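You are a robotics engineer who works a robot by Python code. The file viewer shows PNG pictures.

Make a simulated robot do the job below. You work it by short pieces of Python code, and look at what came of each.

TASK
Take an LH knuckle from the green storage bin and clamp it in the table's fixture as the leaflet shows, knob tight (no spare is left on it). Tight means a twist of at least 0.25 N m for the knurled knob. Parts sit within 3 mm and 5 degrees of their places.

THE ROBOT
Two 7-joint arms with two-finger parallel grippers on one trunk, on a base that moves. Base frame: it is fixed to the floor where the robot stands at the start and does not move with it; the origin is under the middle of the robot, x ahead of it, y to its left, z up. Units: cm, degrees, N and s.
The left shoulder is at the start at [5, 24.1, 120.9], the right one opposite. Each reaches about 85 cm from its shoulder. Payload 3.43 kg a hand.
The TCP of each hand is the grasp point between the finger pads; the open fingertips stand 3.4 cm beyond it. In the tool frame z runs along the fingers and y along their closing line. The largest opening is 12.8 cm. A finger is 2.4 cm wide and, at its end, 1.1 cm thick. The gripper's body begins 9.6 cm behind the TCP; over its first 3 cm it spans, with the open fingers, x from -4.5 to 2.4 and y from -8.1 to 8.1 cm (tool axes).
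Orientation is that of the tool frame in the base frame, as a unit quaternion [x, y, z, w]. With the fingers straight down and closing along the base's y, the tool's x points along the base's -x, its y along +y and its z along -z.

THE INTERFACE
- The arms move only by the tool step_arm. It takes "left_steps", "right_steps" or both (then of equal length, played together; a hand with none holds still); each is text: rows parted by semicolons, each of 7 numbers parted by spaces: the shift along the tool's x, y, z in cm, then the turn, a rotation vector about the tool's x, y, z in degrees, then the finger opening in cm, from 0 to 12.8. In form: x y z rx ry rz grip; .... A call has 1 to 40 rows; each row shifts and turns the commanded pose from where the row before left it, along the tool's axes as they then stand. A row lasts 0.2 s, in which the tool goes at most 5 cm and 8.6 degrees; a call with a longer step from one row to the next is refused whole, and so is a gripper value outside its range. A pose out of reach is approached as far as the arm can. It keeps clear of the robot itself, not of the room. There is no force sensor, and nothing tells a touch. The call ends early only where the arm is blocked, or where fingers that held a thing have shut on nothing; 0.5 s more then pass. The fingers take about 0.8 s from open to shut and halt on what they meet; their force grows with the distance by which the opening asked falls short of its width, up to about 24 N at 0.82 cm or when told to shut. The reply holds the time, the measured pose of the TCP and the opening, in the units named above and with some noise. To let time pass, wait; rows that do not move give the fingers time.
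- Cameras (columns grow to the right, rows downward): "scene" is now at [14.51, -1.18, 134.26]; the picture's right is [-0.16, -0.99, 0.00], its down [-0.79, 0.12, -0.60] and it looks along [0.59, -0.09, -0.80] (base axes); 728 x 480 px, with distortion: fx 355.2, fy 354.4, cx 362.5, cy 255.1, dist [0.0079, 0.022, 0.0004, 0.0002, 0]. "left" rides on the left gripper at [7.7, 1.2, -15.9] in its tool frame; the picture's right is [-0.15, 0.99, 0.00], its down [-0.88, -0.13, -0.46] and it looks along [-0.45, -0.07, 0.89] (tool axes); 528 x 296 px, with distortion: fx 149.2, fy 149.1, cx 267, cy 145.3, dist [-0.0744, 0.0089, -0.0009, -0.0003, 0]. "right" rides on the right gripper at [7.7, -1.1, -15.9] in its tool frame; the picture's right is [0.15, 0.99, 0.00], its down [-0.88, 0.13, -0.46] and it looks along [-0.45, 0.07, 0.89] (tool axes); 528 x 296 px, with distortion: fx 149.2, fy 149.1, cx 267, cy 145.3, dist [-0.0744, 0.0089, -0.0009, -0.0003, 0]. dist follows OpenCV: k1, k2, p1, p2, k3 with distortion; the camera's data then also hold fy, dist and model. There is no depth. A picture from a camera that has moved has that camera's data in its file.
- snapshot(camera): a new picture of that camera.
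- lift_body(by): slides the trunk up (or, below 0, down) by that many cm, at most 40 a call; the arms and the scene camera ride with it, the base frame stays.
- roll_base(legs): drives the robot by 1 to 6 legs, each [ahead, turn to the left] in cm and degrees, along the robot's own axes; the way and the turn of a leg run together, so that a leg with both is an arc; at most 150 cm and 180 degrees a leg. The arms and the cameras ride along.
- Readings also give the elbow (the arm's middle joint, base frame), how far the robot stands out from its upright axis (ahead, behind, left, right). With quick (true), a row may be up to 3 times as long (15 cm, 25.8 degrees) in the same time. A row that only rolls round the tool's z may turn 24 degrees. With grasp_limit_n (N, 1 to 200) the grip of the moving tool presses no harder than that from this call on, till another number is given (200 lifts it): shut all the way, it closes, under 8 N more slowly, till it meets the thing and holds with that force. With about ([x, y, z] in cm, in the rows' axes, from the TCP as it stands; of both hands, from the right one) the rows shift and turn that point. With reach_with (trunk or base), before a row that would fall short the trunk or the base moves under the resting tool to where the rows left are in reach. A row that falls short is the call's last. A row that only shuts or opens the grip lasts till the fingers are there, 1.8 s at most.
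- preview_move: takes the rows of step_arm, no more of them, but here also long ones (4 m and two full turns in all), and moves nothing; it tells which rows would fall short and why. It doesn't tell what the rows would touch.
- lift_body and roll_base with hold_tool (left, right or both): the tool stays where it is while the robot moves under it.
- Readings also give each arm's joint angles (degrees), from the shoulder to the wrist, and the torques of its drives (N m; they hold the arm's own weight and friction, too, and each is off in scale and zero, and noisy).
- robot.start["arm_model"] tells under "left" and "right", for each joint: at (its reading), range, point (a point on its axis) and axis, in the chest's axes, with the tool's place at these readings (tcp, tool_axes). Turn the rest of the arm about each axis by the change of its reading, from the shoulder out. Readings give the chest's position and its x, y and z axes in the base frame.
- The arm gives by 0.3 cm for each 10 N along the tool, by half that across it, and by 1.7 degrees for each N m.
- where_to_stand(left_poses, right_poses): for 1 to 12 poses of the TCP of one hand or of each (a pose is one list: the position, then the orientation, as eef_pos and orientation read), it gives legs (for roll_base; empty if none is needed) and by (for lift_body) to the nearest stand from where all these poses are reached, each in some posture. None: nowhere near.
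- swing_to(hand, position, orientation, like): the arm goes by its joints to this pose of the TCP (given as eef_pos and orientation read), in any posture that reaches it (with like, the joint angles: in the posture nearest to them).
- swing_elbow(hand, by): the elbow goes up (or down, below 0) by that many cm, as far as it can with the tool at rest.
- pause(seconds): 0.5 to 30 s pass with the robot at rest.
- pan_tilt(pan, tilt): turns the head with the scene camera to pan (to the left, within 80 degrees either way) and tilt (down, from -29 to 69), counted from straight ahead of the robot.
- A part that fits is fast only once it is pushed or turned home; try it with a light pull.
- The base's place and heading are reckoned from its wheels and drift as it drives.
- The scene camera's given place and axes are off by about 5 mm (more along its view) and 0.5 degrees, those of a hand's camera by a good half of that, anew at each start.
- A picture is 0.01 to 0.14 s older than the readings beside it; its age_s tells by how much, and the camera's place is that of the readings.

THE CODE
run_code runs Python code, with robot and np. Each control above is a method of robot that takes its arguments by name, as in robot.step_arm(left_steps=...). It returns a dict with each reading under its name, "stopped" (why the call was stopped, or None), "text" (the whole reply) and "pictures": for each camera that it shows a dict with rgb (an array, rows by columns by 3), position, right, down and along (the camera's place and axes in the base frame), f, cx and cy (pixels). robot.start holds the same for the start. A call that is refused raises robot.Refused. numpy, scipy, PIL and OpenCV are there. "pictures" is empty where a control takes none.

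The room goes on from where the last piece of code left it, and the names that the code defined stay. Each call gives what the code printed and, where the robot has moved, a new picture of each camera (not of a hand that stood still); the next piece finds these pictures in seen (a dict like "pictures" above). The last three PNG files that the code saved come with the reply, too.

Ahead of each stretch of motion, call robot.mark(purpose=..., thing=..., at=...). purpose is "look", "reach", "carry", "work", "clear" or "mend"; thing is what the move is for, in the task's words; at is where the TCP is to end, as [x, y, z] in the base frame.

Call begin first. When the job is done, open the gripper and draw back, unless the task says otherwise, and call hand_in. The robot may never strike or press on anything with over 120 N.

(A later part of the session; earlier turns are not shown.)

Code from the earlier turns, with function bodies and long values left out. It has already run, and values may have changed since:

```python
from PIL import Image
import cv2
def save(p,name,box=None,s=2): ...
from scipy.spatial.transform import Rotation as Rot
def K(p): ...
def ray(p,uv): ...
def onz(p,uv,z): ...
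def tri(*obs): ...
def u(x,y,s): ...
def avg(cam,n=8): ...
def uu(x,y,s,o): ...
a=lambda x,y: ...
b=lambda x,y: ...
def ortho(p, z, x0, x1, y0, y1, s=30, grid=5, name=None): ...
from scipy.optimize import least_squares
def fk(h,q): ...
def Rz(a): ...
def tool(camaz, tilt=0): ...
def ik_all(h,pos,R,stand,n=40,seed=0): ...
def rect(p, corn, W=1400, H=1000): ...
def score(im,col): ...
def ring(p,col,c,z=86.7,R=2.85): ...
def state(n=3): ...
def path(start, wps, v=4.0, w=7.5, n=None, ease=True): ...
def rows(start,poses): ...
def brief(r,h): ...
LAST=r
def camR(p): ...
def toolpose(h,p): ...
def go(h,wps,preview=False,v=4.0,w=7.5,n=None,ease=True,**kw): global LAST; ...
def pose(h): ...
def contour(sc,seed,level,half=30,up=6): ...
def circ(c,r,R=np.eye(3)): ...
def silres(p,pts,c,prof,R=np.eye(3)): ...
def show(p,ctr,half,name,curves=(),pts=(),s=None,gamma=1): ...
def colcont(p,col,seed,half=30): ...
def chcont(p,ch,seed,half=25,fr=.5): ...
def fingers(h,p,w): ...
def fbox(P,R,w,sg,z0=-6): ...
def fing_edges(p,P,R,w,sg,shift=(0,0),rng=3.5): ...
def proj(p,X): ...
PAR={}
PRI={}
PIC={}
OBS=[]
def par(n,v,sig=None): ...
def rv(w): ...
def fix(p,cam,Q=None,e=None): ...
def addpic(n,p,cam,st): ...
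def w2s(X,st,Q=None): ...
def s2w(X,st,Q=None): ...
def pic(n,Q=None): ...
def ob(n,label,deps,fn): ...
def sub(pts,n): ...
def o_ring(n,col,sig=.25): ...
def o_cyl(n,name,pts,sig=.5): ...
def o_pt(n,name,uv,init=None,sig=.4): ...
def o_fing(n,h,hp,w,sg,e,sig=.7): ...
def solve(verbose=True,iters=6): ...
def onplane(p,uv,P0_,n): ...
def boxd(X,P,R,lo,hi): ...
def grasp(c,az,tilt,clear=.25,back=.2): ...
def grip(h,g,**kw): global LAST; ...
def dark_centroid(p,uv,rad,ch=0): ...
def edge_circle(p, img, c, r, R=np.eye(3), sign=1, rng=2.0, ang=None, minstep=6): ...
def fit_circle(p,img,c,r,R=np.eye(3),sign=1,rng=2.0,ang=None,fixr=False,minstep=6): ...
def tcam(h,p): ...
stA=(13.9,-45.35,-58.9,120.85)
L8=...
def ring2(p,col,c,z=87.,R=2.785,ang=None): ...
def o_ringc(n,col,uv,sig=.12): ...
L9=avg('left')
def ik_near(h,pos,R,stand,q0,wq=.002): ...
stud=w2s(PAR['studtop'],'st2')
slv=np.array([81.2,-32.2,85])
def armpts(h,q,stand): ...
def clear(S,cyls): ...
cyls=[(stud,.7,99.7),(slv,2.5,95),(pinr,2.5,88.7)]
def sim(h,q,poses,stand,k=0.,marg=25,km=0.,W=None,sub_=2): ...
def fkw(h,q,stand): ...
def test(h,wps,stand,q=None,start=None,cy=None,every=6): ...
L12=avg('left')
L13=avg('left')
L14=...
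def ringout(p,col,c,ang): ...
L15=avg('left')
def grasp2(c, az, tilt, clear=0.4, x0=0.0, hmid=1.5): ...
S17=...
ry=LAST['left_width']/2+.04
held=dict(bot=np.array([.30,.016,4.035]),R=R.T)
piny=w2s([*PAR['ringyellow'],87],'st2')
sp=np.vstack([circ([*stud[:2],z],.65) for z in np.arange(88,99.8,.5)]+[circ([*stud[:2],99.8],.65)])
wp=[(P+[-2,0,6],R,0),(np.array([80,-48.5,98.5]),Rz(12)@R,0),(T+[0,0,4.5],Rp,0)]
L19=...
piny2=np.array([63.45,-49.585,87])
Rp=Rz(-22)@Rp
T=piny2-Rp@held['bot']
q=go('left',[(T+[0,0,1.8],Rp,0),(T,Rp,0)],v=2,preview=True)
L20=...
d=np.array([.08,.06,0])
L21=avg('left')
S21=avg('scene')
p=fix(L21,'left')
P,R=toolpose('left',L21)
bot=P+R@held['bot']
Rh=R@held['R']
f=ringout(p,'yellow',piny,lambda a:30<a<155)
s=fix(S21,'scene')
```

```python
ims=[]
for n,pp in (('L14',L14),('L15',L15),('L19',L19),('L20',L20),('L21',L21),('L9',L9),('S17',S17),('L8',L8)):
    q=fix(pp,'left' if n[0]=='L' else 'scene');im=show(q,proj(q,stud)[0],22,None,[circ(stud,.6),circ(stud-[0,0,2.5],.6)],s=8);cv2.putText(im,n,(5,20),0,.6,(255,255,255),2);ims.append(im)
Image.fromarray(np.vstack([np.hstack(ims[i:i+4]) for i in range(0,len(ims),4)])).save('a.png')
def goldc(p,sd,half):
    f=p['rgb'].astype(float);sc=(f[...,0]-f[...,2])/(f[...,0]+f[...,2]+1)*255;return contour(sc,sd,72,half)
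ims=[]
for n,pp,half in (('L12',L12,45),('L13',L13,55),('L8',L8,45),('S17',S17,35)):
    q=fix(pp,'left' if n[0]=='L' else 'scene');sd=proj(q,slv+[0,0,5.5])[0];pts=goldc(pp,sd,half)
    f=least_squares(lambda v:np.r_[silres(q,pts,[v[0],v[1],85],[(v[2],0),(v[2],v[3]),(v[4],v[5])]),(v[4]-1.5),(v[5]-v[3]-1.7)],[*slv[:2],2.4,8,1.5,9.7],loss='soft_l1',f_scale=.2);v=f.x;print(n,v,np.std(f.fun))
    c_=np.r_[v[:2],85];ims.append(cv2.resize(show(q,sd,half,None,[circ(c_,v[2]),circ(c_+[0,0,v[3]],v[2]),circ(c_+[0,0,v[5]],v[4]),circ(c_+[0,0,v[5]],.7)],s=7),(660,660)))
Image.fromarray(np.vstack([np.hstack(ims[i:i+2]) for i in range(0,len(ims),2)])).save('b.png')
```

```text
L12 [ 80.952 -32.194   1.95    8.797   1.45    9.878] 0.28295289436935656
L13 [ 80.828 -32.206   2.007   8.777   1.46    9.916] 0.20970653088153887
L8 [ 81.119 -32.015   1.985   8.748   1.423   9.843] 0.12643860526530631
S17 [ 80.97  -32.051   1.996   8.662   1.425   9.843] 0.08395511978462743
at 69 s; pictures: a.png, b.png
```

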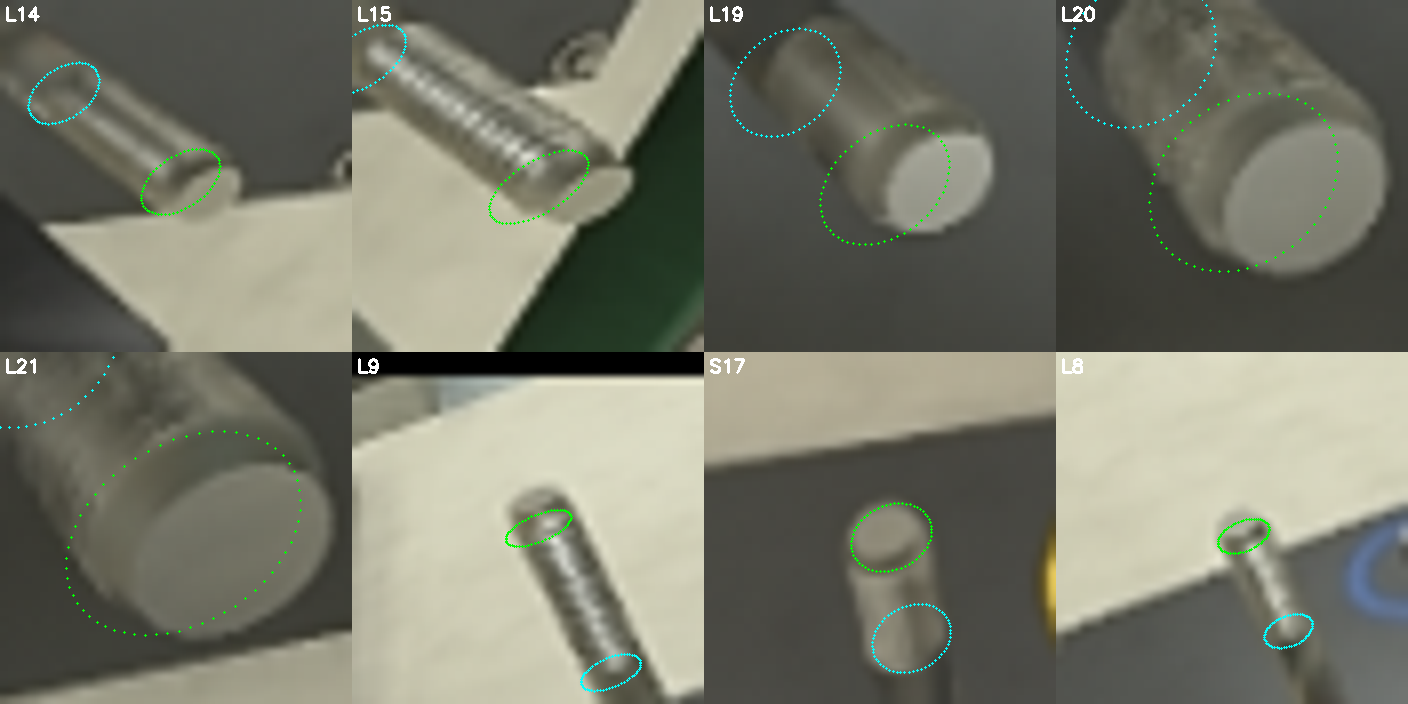

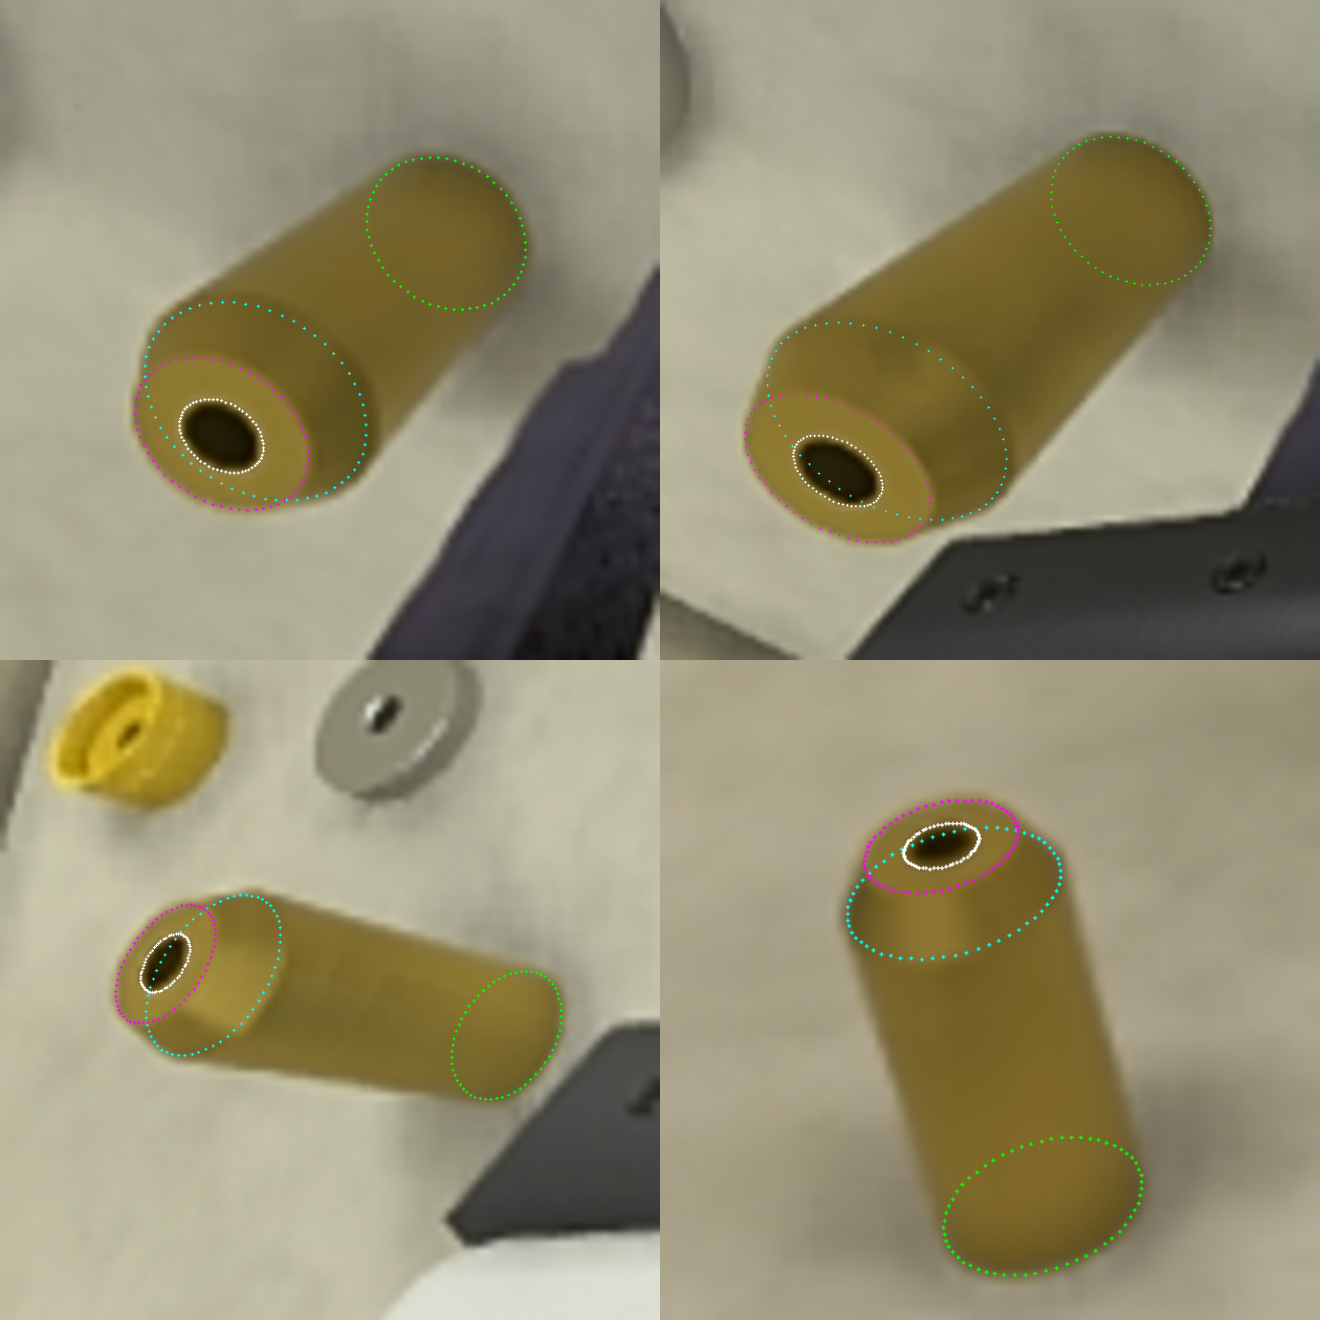

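```python
new=(('L14',L14,(210,193),'blue',lambda a:a>5 or a<-170),('L15',L15,(240,197),'blue',lambda a:20<a<165),('L19',L19,(235,183),'yellow',lambda a:a>5 or a<-170),('L20',L20,(248,200),'yellow',lambda a:20<a<165),('L21',L21,(231,199),'yellow',lambda a:30<a<155),('L9',L9,(182,148),'red',lambda a:-165<a<-15),('S17',S17,(182,179),None,None),('L8',L8,(181,171),None,None))
OBS[:]=[o for o in OBS if o[1]!='studtop']
uvs={}
for n,pp,xy,col,ang in new:
    cam='left' if n[0]=='L' else 'scene';q=fix(pp,cam);c=proj(q,stud)[0];uvs[n]=uu(*xy,8,(int(c[0]-22),int(c[1]-22)))
    if n not in PIC: addpic(n,pp,cam,'st2')
    o_pt(n,'studtop',uvs[n],sig=.4)
    if col: o_ringc(n,col,proj(q,ringout(q,col,w2s([*PAR['ring'+col],87],'st2'),ang)[0])[0],.2)
o_ring('L9','yellow');o_ring('L9','blue');o_ring('S17','yellow')
addpic('L13',L13,'left','st2')
for n in('L12','L13','L8','S17','L9'):
    q=pic(n);f=fit_circle(q,q['rgb'][...,0],[80.95,-32.1,94.87],.68);print(n,f);o_pt(n,'slvtop',proj(q,f[0])[0],s2w(f[0],'st2'),.3)
for n in PIC: PRI['e'+n]=(np.zeros(6),np.array([.08]*3+[.08]*3) if n[0]!='S' else np.array([.06]*3+[.05]*3))
solve(['left','scene','zp','zt','studtop','slvtop','ringred','ringblue','ringyellow','st2'],4)
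stud=w2s(PAR['studtop'],'st2');slv=w2s(PAR['slvtop'],'st2');HS=slv[2]-85;slv[2]=85;print(stud,slv,HS)
Rs=tool(-165,25);G=slv+[0,0,7]
P,R=pose('left')
wp=[(P+[1.5,0,5],R,7),(np.array([70,-42,103.]),tool(-172,6),7),(G+[0,0,8],Rs,7)]
q=test('left',wp+[(G,Rs,7)],stA,cy=cyls[:1]);go('left',wp+[(G,Rs,7)],preview=True)
for az in(-165,175,150):
    Rq=tool(az,25);T=np.r_[stud[:2],94]
    print(az);test('left',[(G+[-1,0,8],Rs,0),(T+[10,5,16],Rq,0),(T+[0,0,14],Rq,0),(T,Rq,0)],stA,q,cy=cyls[:1],every=4)
```

```text
L12 (array([ 80.97, -32.2 ,  94.87]), np.float64(0.6242085638959735), 60, np.float64(0.09384134085259017))
L13 (array([ 80.908, -32.215,  94.87 ]), np.float64(0.618289689403566), 60, np.float64(0.09070533425145304))
L8 (array([ 81.082, -32.032,  94.87 ]), np.float64(0.5947672946118756), 60, np.float64(0.09537440239022792))
S17 (array([ 80.945, -32.072,  94.87 ]), np.float64(0.5528096206592573), 60, np.float64(0.04952101679739775))
L9 (array([ 81.297, -32.162,  94.87 ]), np.float64(0.613573797764959), 60, np.float64(0.0883141270008979))
scene [ 0.069 -0.046  0.085  0.237 -0.044  0.016] +- [0.06 0.06 0.05 0.05 0.05 0.04]
left [ 0.04   0.257 -0.084 -0.233 -0.079  0.083] +- [0.03 0.04 0.05 0.07 0.05 0.05]
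st2 [-0.677 -1.174 -0.705] +- [0.06 0.06 0.06]
zp [87.027] +- [0.06]
zt [85.019] +- [0.08]
ringred [ 50.136 -28.163] +- [0.05 0.04]
ringyellow [ 64.215 -48.366] +- [0.07 0.06]
ringblue [ 52.683 -61.648] +- [0.07 0.07]
studtop [ 55.834 -44.374  99.998] +- [0.06 0.06 0.06]
slvtop [ 81.475 -30.593  94.884] +- [0.12 0.07 0.08]
worst [(1.7, 'S1', 'fing'), (1.26, 'L20', 'studtop'), (1.15, 'L1', 'keye'), (1.04, 'L19', 'studtop'), (1.0, 'R1', 'fing'), (0.96, 'S17', 'studtop'), (0.95, 'L1', 'scrFL'), (0.91, 'S4', 'fing')] median 0.31
[ 55.165 -45.558  99.998] [ 80.973 -32.095  85.   ] 9.883567209363449
    5 [ 32. 122. -45. 112. 120. -76.  64.] [ 57. -17. 134.] 0.0
    11 [ 24.  99. -53.  62. 126. -90.  34.] [ 63. -21. 124.] 0.0
    12 [ 23.  98. -53.  61. 126. -89.  33.] [ 64. -21. 124.] 0.0
   clear [12.3  3.1] err 0.0
13 rows
every row is in reach
-165
    3 [ 26. 112. -49.  73. 132. -96.  39.] [ 61. -19. 131.] 0.0
    7 [ 35. 126. -44. 105. 139. -92.  61.] [ 55. -16. 136.] 0.0
    11 [ 42. 123. -44. 131. 136. -78.  83.] [ 55. -15. 134.] 0.0
    15 [ 36. 113. -62. 131. 119. -61.  83.] [ 59. -17. 130.] 0.0
   clear [13.6  3.2] err 0.0
175
    3 [ 25. 111. -47.  73. 130. -97.  36.] [ 61. -19. 130.] 0.0
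    7 [ 29. 123. -37. 104. 135. -97.  48.] [ 57. -18. 135.] 0.0
    11 [ 30. 119. -33. 129. 135. -84.  70.] [ 58. -18. 134.] 0.0
    15 [ 23. 109. -46. 129. 117. -69.  70.] [ 62. -20. 129.] 0.0
   clear [13.6  3.2] err 0.0
150
    3 [ 24. 109. -46.  71. 128. -98.  33.] [ 61. -20. 129.] 0.0
    7 [  22.  120.  -32.   99.  129. -102.   31.] [ 59. -20. 135.] 0.0
    11 [ 17. 120. -15. 125. 136. -93.  50.] [ 59. -21. 136.] 0.0
    15 [  1. 107. -20. 129. 115. -77.  56.] [ 64. -23. 130.] 0.0
    16 [ -2. 106. -19. 128. 113. -77.  57.] [ 64. -23. 129.] 0.0
   clear [13.6  3.1] err 0.0
at 69 s; pictures: scene
```

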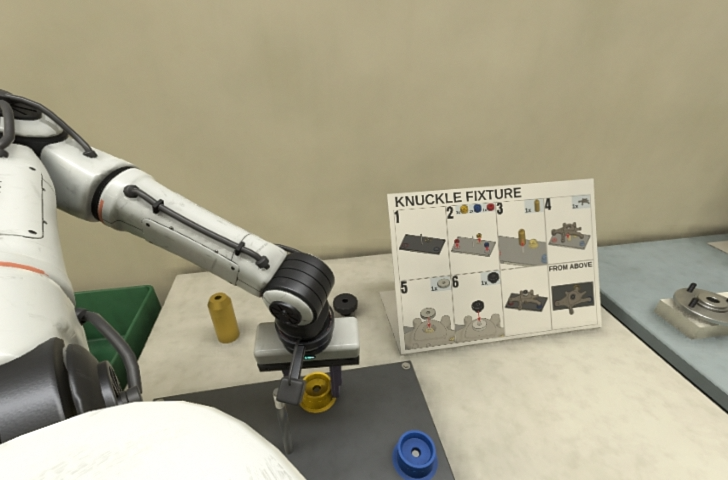

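```python
robot.mark(purpose="clear",thing="yellow support",at=wp[0][0].round(1).tolist())
grip('left',7)
robot.mark(purpose="reach",thing="brass sleeve (leaflet step 3)",at=G.round(1).tolist())
go('left',wp)
L22=avg('left');S22=avg('scene');p=fix(L22,'left');print(pose('left')[0]-wp[-1][0])
top=slv+[0,0,HS];f=fit_circle(p,p['rgb'][...,0],top,.63,rng=3);print(f)
show(p,proj(p,top)[0],40,'a.png',[circ(slv,2),circ(slv+[0,0,8.3],2),circ(top,.65)]+fingers('left',L22,7));
```

```text
left pos [62.91, -49.54, 90.86] w 6.97 q [-4.2, 103.4, -20.4, 140.2, 65.2, -69.2, 113.6] elb [64.56, -23.69, 127.27] tq [4.65, 9.84, 3.37, 0.58, -0.35, -0.09, 0.09] chest [13.84, -45.25, 120.88] stopped: None
left pos [81.29, -32.12, 99.92] w 6.97 q [23.8, 103.5, -45.2, 62.3, 125.7, -98.3, 35.2] elb [62.75, -20.63, 126.69] tq [2.97, 16.39, 3.78, -1.65, 0.16, -0.31, 0.1] chest [13.86, -45.26, 120.89] stopped: None
[ 0.224 -0.072 -0.181]
(array([ 80.999, -32.083,  94.884]), np.float64(0.5961899943222069), 60, np.float64(0.07082877157733922))
a.png origin (229, 98) scale 11
at 72 s; pictures: scene, left, a.png
```

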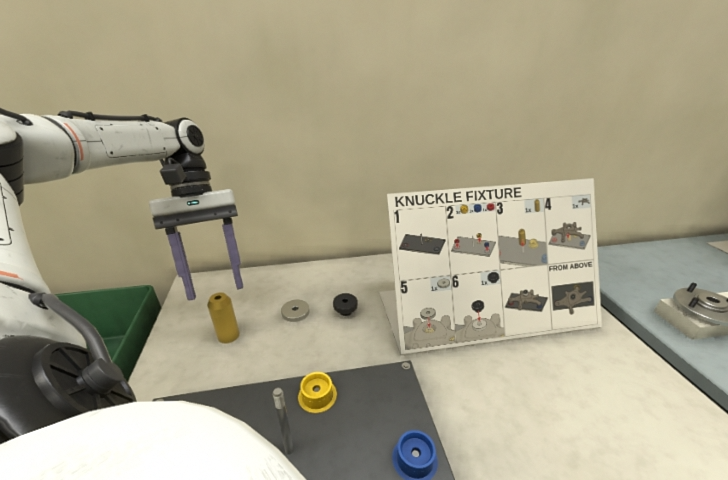

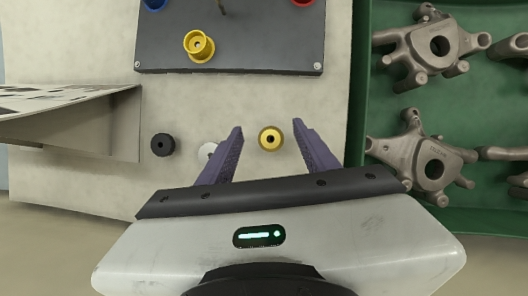

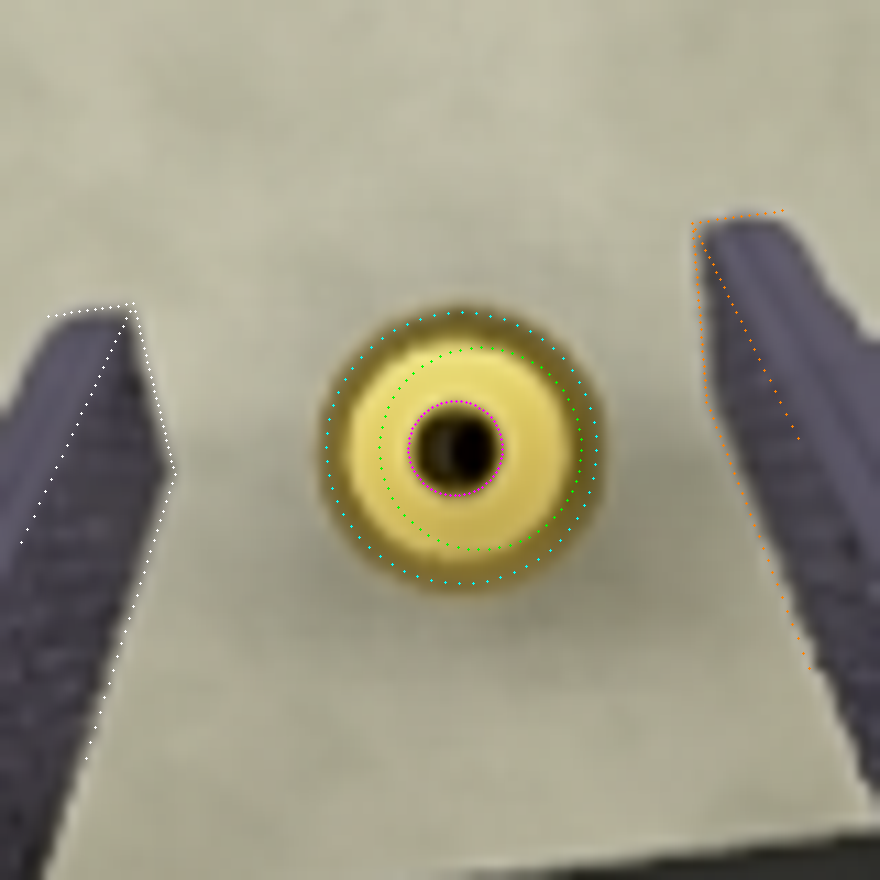

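```python
slv=np.array([80.99,-32.09,85]);G=slv+[0,0,6.6]
go('left',[(G,Rs,7)],v=3)
L23a=avg('left');pa=fix(L23a,'left');Pa,Ra=toolpose('left',L23a);f=fit_circle(pa,pa['rgb'][...,0],slv+[0,0,HS],.62,rng=3);print(f,Ra.T@(f[0]-Pa))
grip('left',0)
L23=avg('left');S23=avg('scene');p=fix(L23,'left');P,R=toolpose('left',L23);print(P-G)
f=fit_circle(p,p['rgb'][...,0],slv+[0,0,HS],.62,rng=3);print(f,R.T@(f[0]-P))
rs=LAST['left_width']/2+.04
f2=fit_circle(p,p['rgb'][...,2],f[0]-[0,0,1.6],rs,rng=3,ang=lambda a:35<a<155 or -145<a<-25);print(f2,R.T@(f2[0]-P))
c_=f[0]-[0,0,HS]
show(p,proj(p,f[0])[0],30,'a.png',[circ(c_,.65),circ(c_+[0,0,8.3],rs),circ(f[0],.65)],gamma=.6)
s=fix(S23,'scene');show(s,proj(s,c_+[0,0,5])[0],36,'b.png',[circ(c_,rs),circ(c_+[0,0,8.3],rs),circ(f[0],.65)]);
```

```text
left pos [80.99, -32.01, 91.68] w 6.97 q [22.6, 98.0, -53.6, 61.3, 127.1, -88.2, 32.4] elb [63.68, -21.08, 123.68] tq [3.39, 16.78, 3.46, -1.63, 0.24, -0.31, 0.08] chest [13.86, -45.25, 120.89] stopped: None
(array([ 80.849, -32.07 ,  94.884]), np.float64(0.61354578098808), 60, np.float64(0.11176790528182755)) [ 1.328  0.007 -3.073]
left pos [81.02, -31.89, 91.77] w 4.16 q [22.6, 97.9, -53.3, 60.9, 127.0, -88.7, 32.7] elb [63.82, -21.24, 123.88] tq [3.52, 16.59, 3.45, -1.74, -0.11, -0.39, 0.11] chest [13.86, -45.26, 120.89] stopped: None
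[-0.067  0.048  0.11 ]
(array([ 81.005, -31.991,  94.884]), np.float64(0.6199035462167645), 60, np.float64(0.11141756687226274)) [ 1.265  0.035 -2.912]
(array([ 81.026, -32.015,  93.284]), np.float64(2.160228505128561), 37, np.float64(0.1316116581979303)) [ 0.572  0.003 -1.47 ]
a.png origin (235, 111) scale 15
b.png origin (186, 280) scale 12
at 75 s; pictures: scene, left, a.png, b.png
```

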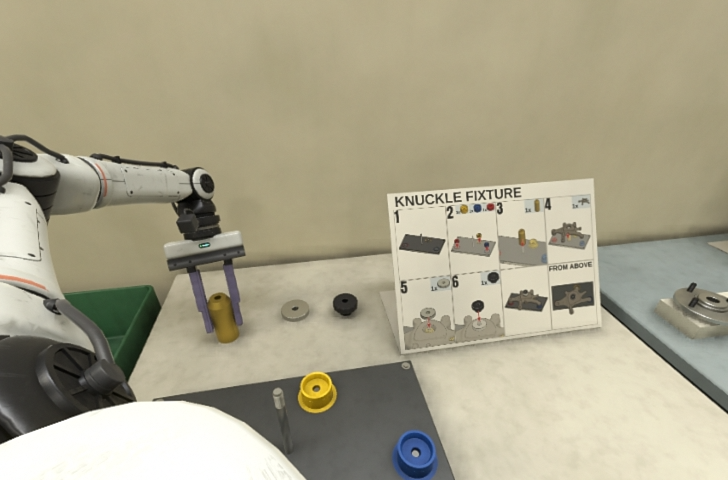

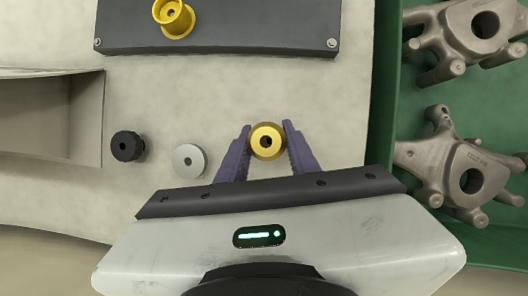

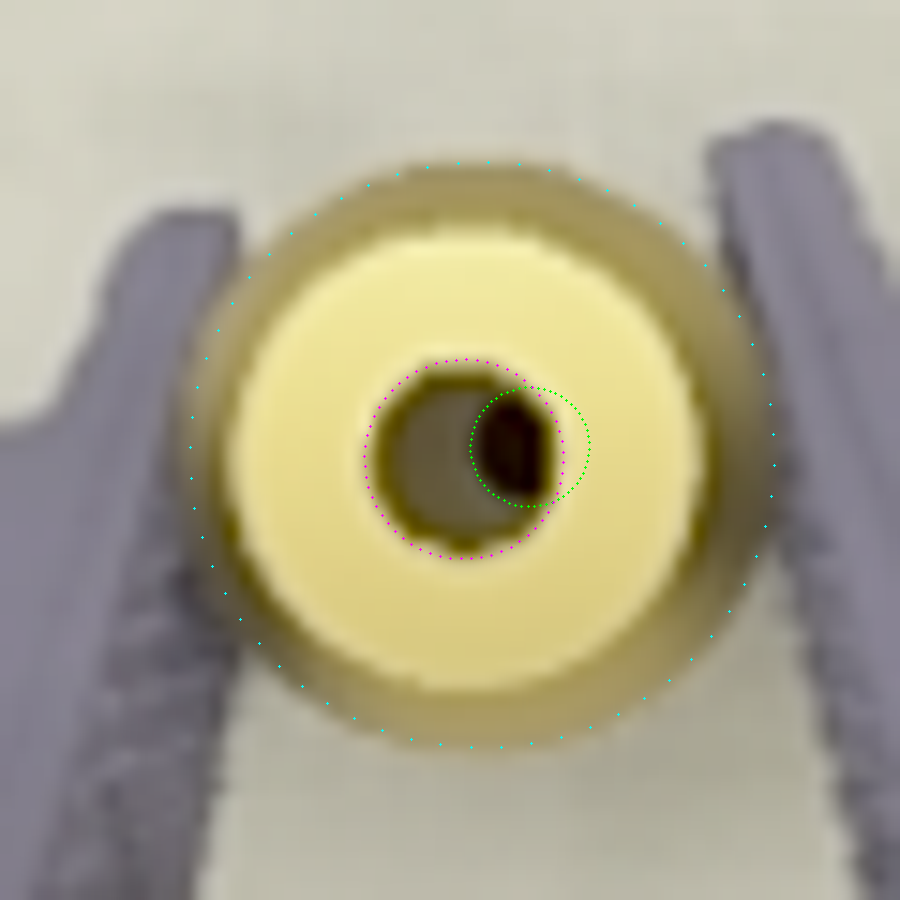

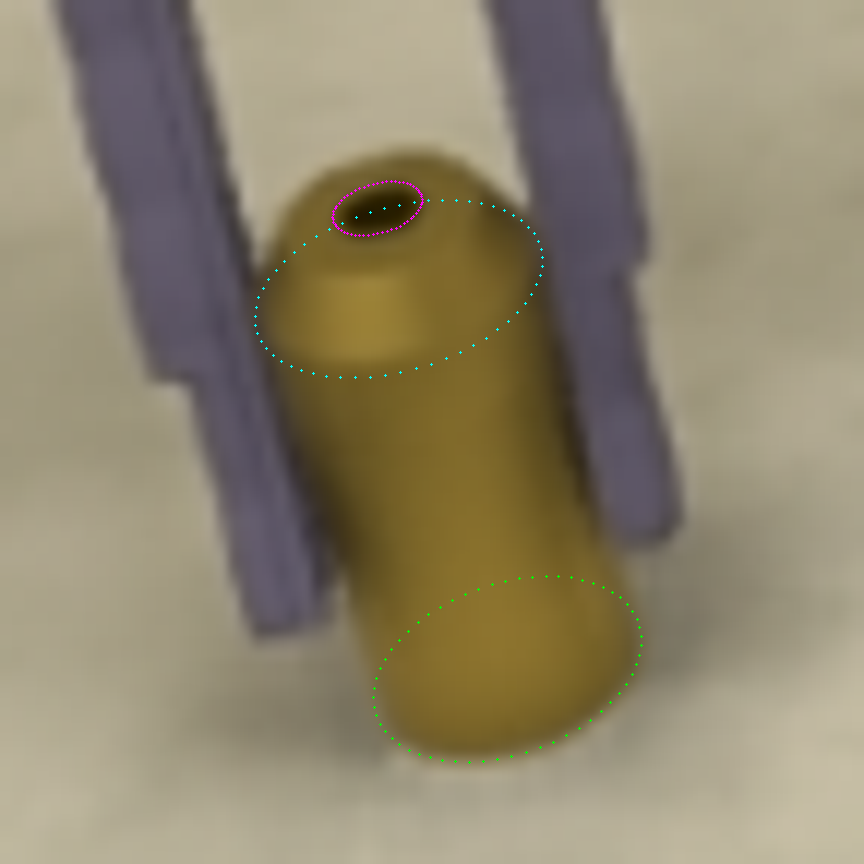

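```python
held=dict(top=np.array([1.29,.025,-2.98]),R=R.T);held['bot']=held['top']-HS*held['R'][:,2];print(held['bot'])
Rp=Rz(-10)@R;T=np.r_[stud[:2],87]-Rp@held['bot']
wp=[(P+[-1,-.3,7],R,0),(T+[11,5.5,15],Rp,0),(T+[0,0,14.3],Rp,0)]
q=go('left',wp+[(T,Rp,0)],preview=True)
if 'every row' in q['text']:
    robot.mark(purpose="carry",thing="brass sleeve onto the stud",at=T.round(1).tolist())
    go('left',wp,v=3.5)
def slvlook():
    global LL,SS,P,R,bot,top,Rh,p,s
    LL=avg('left');SS=avg('scene');p=fix(LL,'left');s=fix(SS,'scene');P,R=toolpose('left',LL);print(P-T,np.degrees(Rot.from_matrix(R@Rp.T).as_rotvec()),np.array(LAST['left_eef_pos'])-T)
    bot=P+R@held['bot'];top=P+R@held['top'];Rh=R@held['R'];print('bot',bot,'stud',stud)
    show(p,proj(p,top)[0],24,'a.png',[circ(bot,.65,Rh),circ(bot+8.3*Rh[:,2],rs,Rh),circ(top,.65,Rh),circ(stud,.48)],gamma=.6)
    show(s,proj(s,bot+[0,0,3])[0],50,'b.png',[circ(bot,rs,Rh),circ(bot+8.3*Rh[:,2],rs,Rh),circ(top,.65,Rh),circ(stud,.48),circ(stud-[0,0,2.8],.6)],gamma=.7,s=11)
slvlook();L24,S24=LL,SS
```

```text
[-2.912 -0.     5.966]
16 rows
every row is in reach
left pos [55.2, -45.52, 108.27] w 4.16 q [30.8, 127.7, -33.8, 128.3, 142.5, -79.9, 72.0] elb [54.57, -17.32, 137.27] tq [3.81, 9.14, 4.64, -2.97, 1.69, -0.5, 0.1] chest [13.96, -45.28, 120.9] stopped: None
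[ 0.041 -0.004 14.424] [-0.075  0.042 -0.042] [ 0.133  0.064 14.632]
bot [ 55.2   -45.571 101.423] stud [ 55.165 -45.558  99.998]
a.png origin (241, 117) scale 18
b.png origin (222, 316) scale 11
at 78 s; pictures: scene, left, a.png, b.png
```

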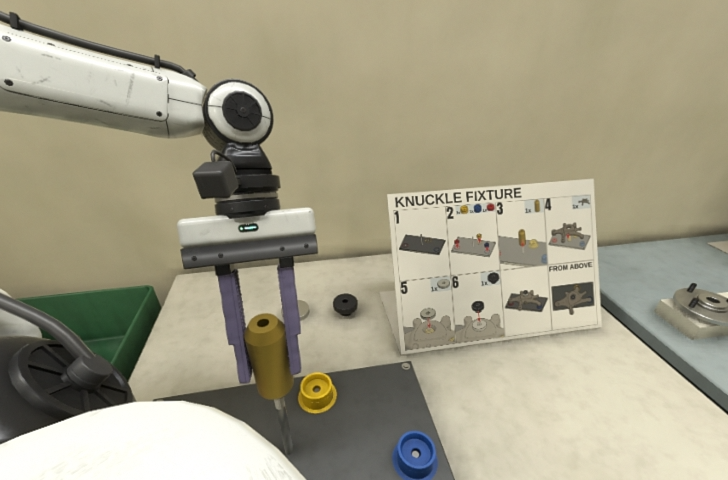

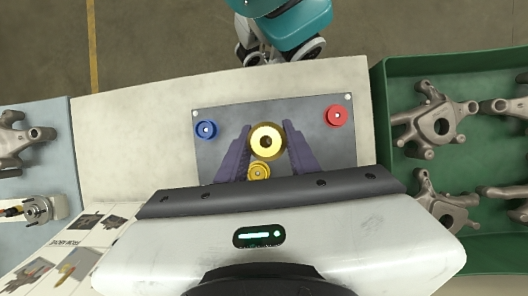

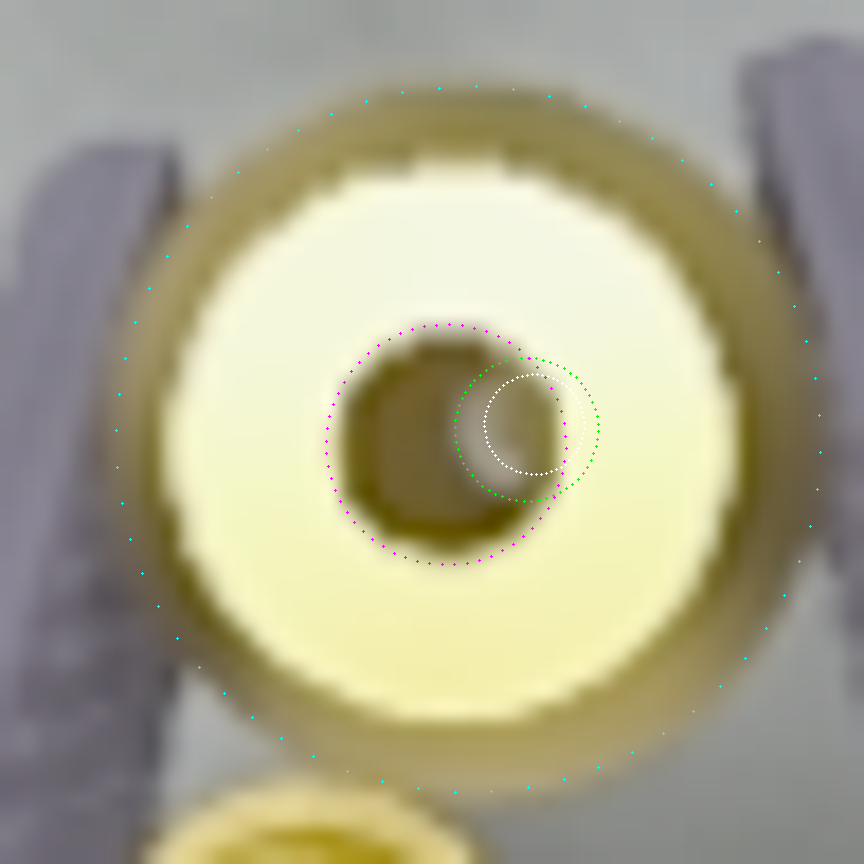

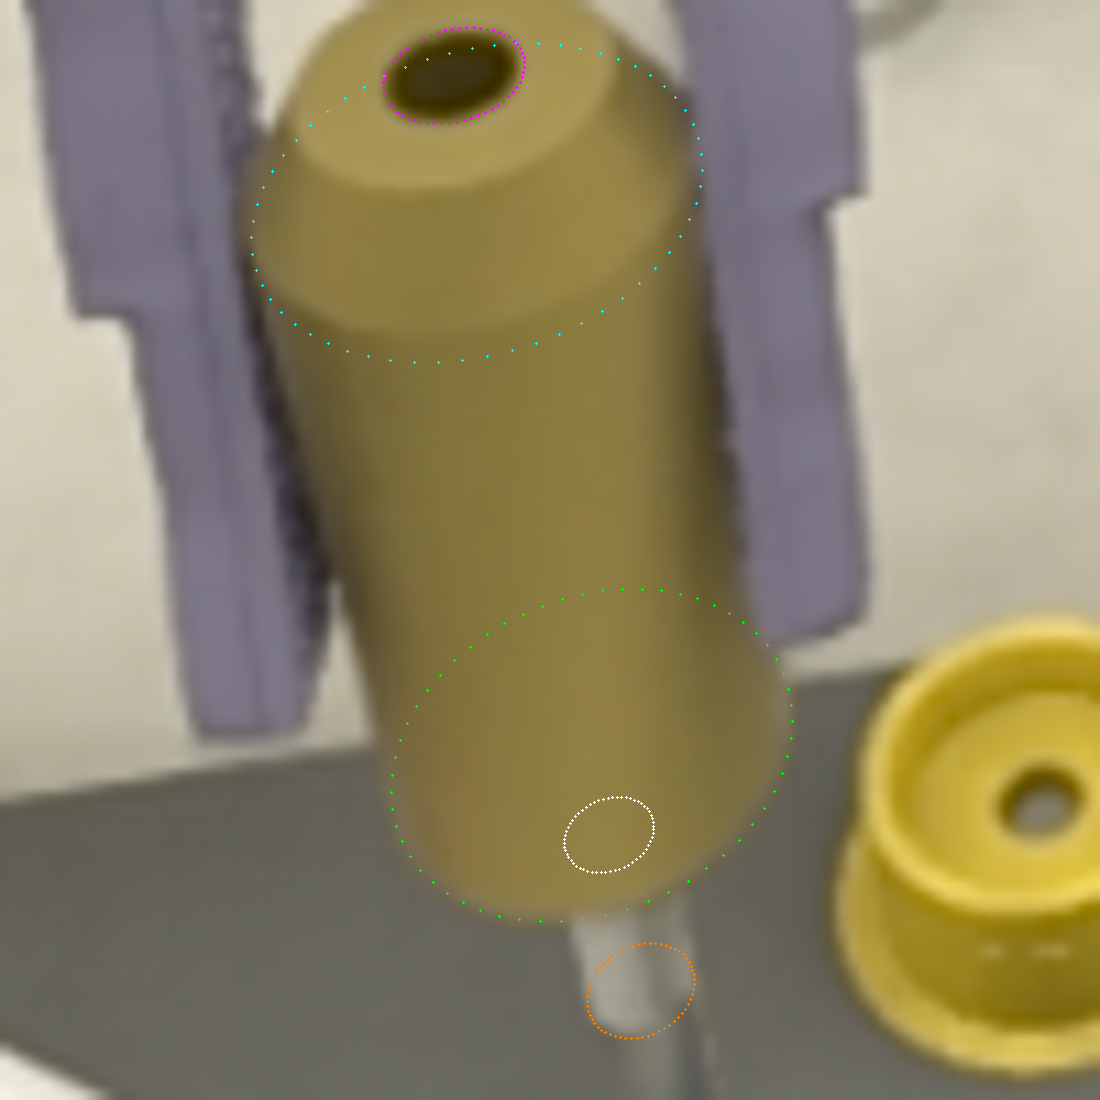

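```python
pins={c:w2s([*PAR['ring'+c],87],'st2') for c in('red','blue','yellow')}
ims=[]
for c,ch in (('red',2),('blue',0)):
    f=fit_circle(p,p['rgb'][...,ch],pins[c]+[0,0,1.25],.45,sign=-1);print(c,f,f[0]-pins[c])
    ims.append(show(p,proj(p,pins[c])[0],18,None,[circ(pins[c],3.12),circ(pins[c]+[0,0,1.25],.45),circ(pins[c]+[0,0,1.7 if c=='red' else 2.6],2.5)],s=16))
for n in('scrFR','scrFL'):
    c_=w2s(PAR[n],'st2');f=fit_circle(p,p['rgb'][...,1],c_,.7,sign=-1);print(n,f,f[0]-c_)
Image.fromarray(np.hstack(ims)).save('a.png')
f=fit_circle(s,s['rgb'][...,0],top,.63,Rh);print('scene top',f[0]-top)
f=fit_circle(s,score(s['rgb'],'yellow'),bot,2.125,Rh,sign=-1,ang=lambda a:-160<a<0,fixr=True,minstep=3);print('scene bot',f[0]-bot,f[1:])
f=fit_circle(p,p['rgb'][...,0],top,.62,Rh);print('hand top',f[0]-top)
```

```text
red (array([ 49.617, -29.282,  88.25 ]), np.float64(0.4156682581773137), 60, np.float64(0.05498092907936898)) [-0.051 -0.003  1.25 ]
blue (array([ 51.738, -62.837,  88.25 ]), np.float64(0.5250671729186109), 60, np.float64(0.10011994135690482)) [-0.063 -0.045  1.25 ]
scrFR (array([ 47.035, -66.19 ,  87.202]), np.float64(0.7410298375689451), 60, np.float64(0.09469197708511187)) [-0.035  0.065  0.   ]
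scrFL (array([ 44.783, -25.905,  86.958]), np.float64(0.7461935858055062), 60, np.float64(0.12157458434206314)) [-0.215  0.133  0.   ]
scene top [-0.012  0.025 -0.   ]
scene bot [ 0.052  0.035 -0.   ] (np.float64(2.124990720624456), 27, np.float64(0.23079711181131063))
hand top [-0.008  0.015 -0.   ]
at 78 s; pictures: a.png
```

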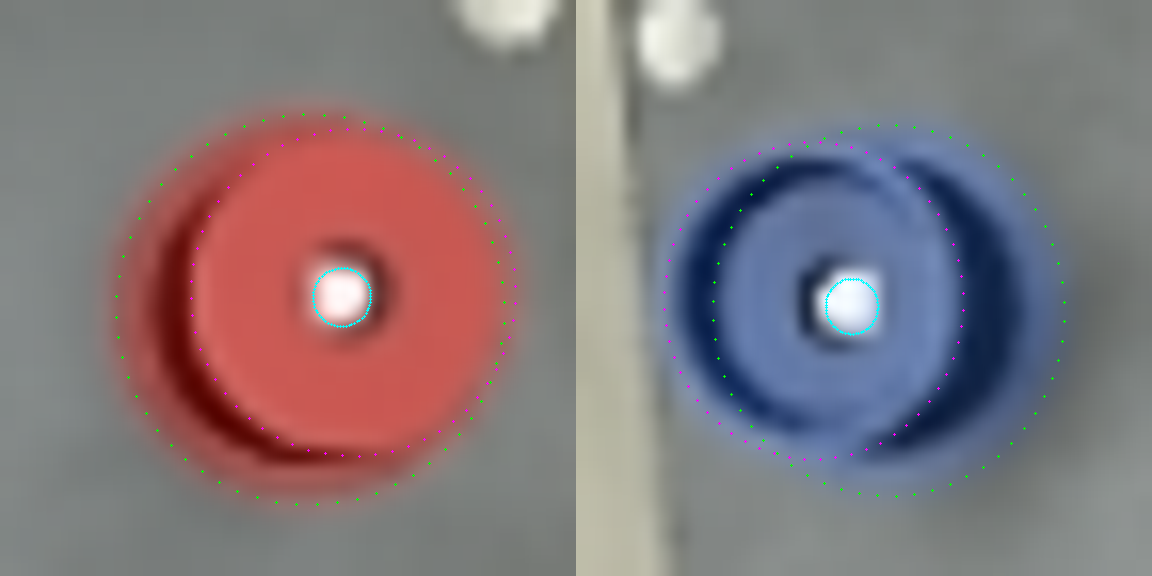

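```python
d=np.array([-.09,0,0])
go('left',[(P+d+[0,0,-.8],R,0),(P+d+[0,0,-2.2],R,0)],v=.6)
slvlook();L25,S25=LL,SS
```

```text
left pos [55.1, -45.57, 105.7] w 4.16 q [29.7, 126.2, -36.7, 129.7, 139.4, -76.3, 71.8] elb [55.52, -17.81, 136.96] tq [3.34, 9.03, 4.48, -2.71, 1.57, -0.47, 0.04] chest [13.95, -45.29, 120.9] stopped: None
[ 0.005  0.139 12.123] [-0.033 -0.009 -0.08 ] [ 0.033  0.014 12.062]
bot [ 55.171 -45.423  99.123] stud [ 55.165 -45.558  99.998]
a.png origin (241, 117) scale 18
b.png origin (223, 330) scale 11
at 80 s; pictures: scene, left, a.png, b.png
```

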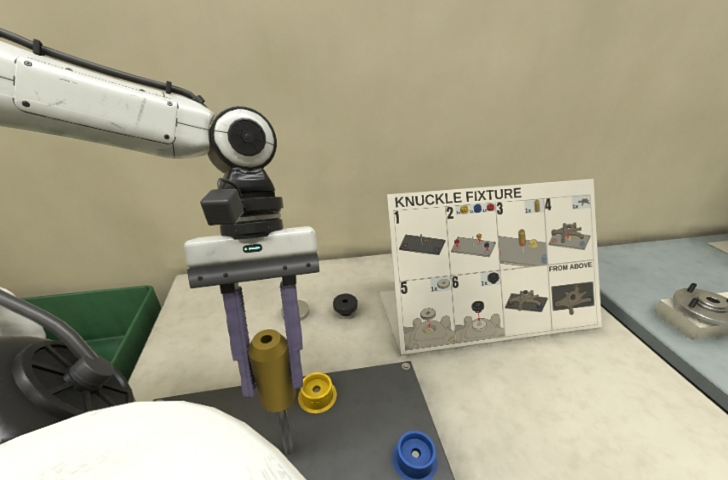

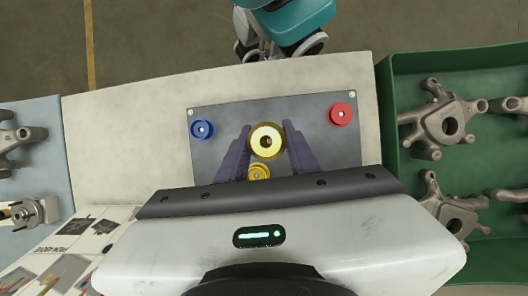

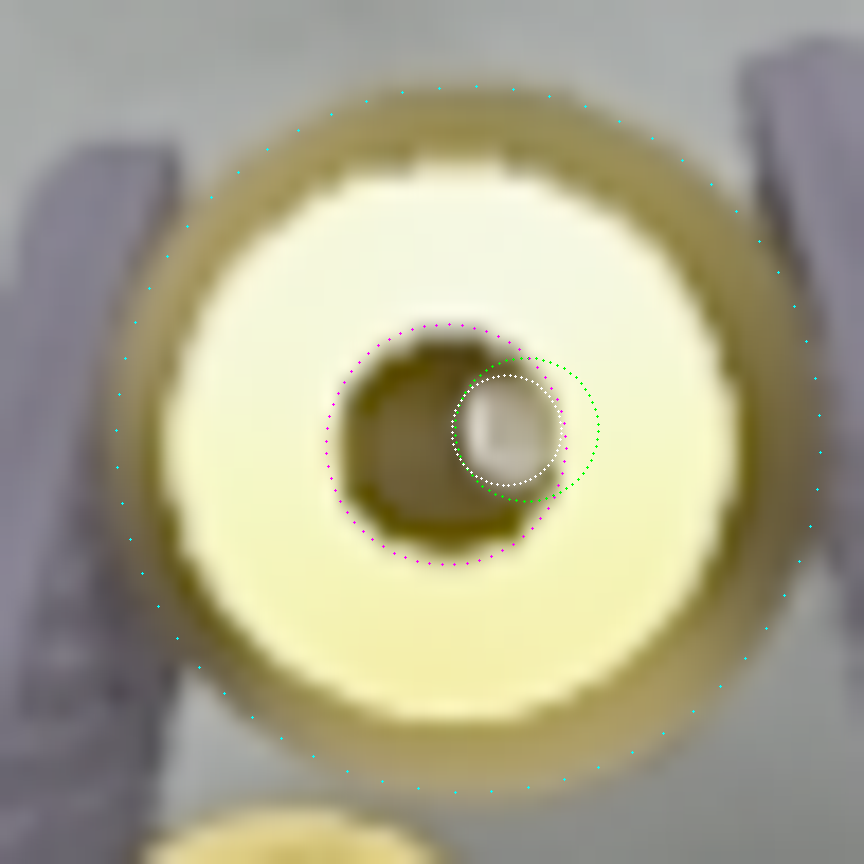

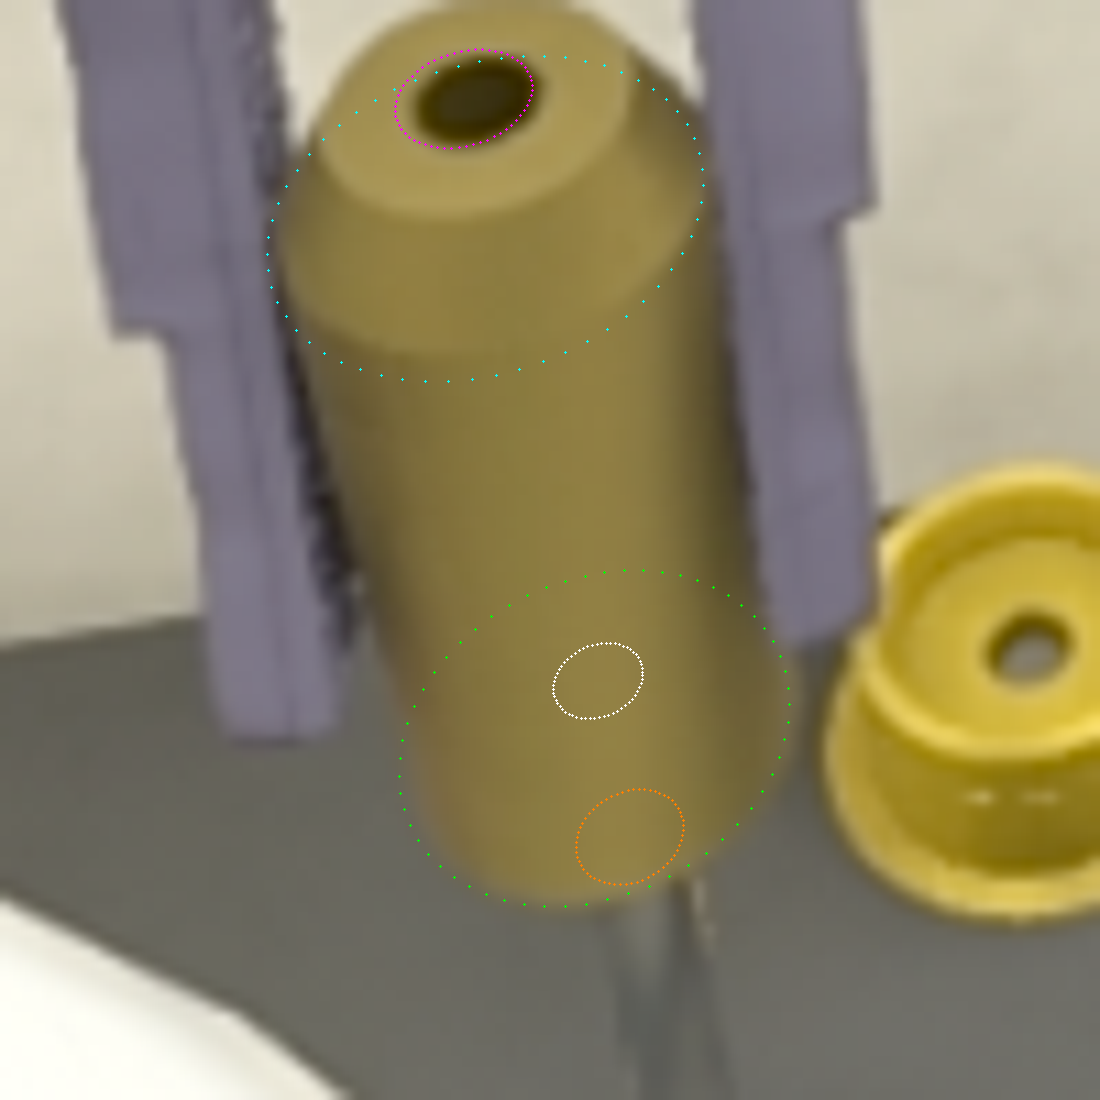

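```python
go('left',[(P+[0,-.02,-12.2],R,0)],v=1.3)
slvlook();L26,S26=LL,SS
```

```text
left pos [55.09, -45.53, 93.81] w 4.16 q [19.2, 114.3, -47.8, 130.0, 121.7, -59.0, 73.5] elb [60.44, -20.17, 132.24] tq [3.22, 9.83, 3.54, 0.99, 1.67, -0.53, -0.03] chest [13.96, -45.29, 120.9] stopped: None
[-0.014 -0.02   0.004] [-0.065 -0.102  0.035] [0.023 0.054 0.172]
bot [ 55.163 -45.586  87.004] stud [ 55.165 -45.558  99.998]
a.png origin (241, 117) scale 18
b.png origin (236, 388) scale 11
at 83 s; pictures: scene, left, a.png, b.png
```

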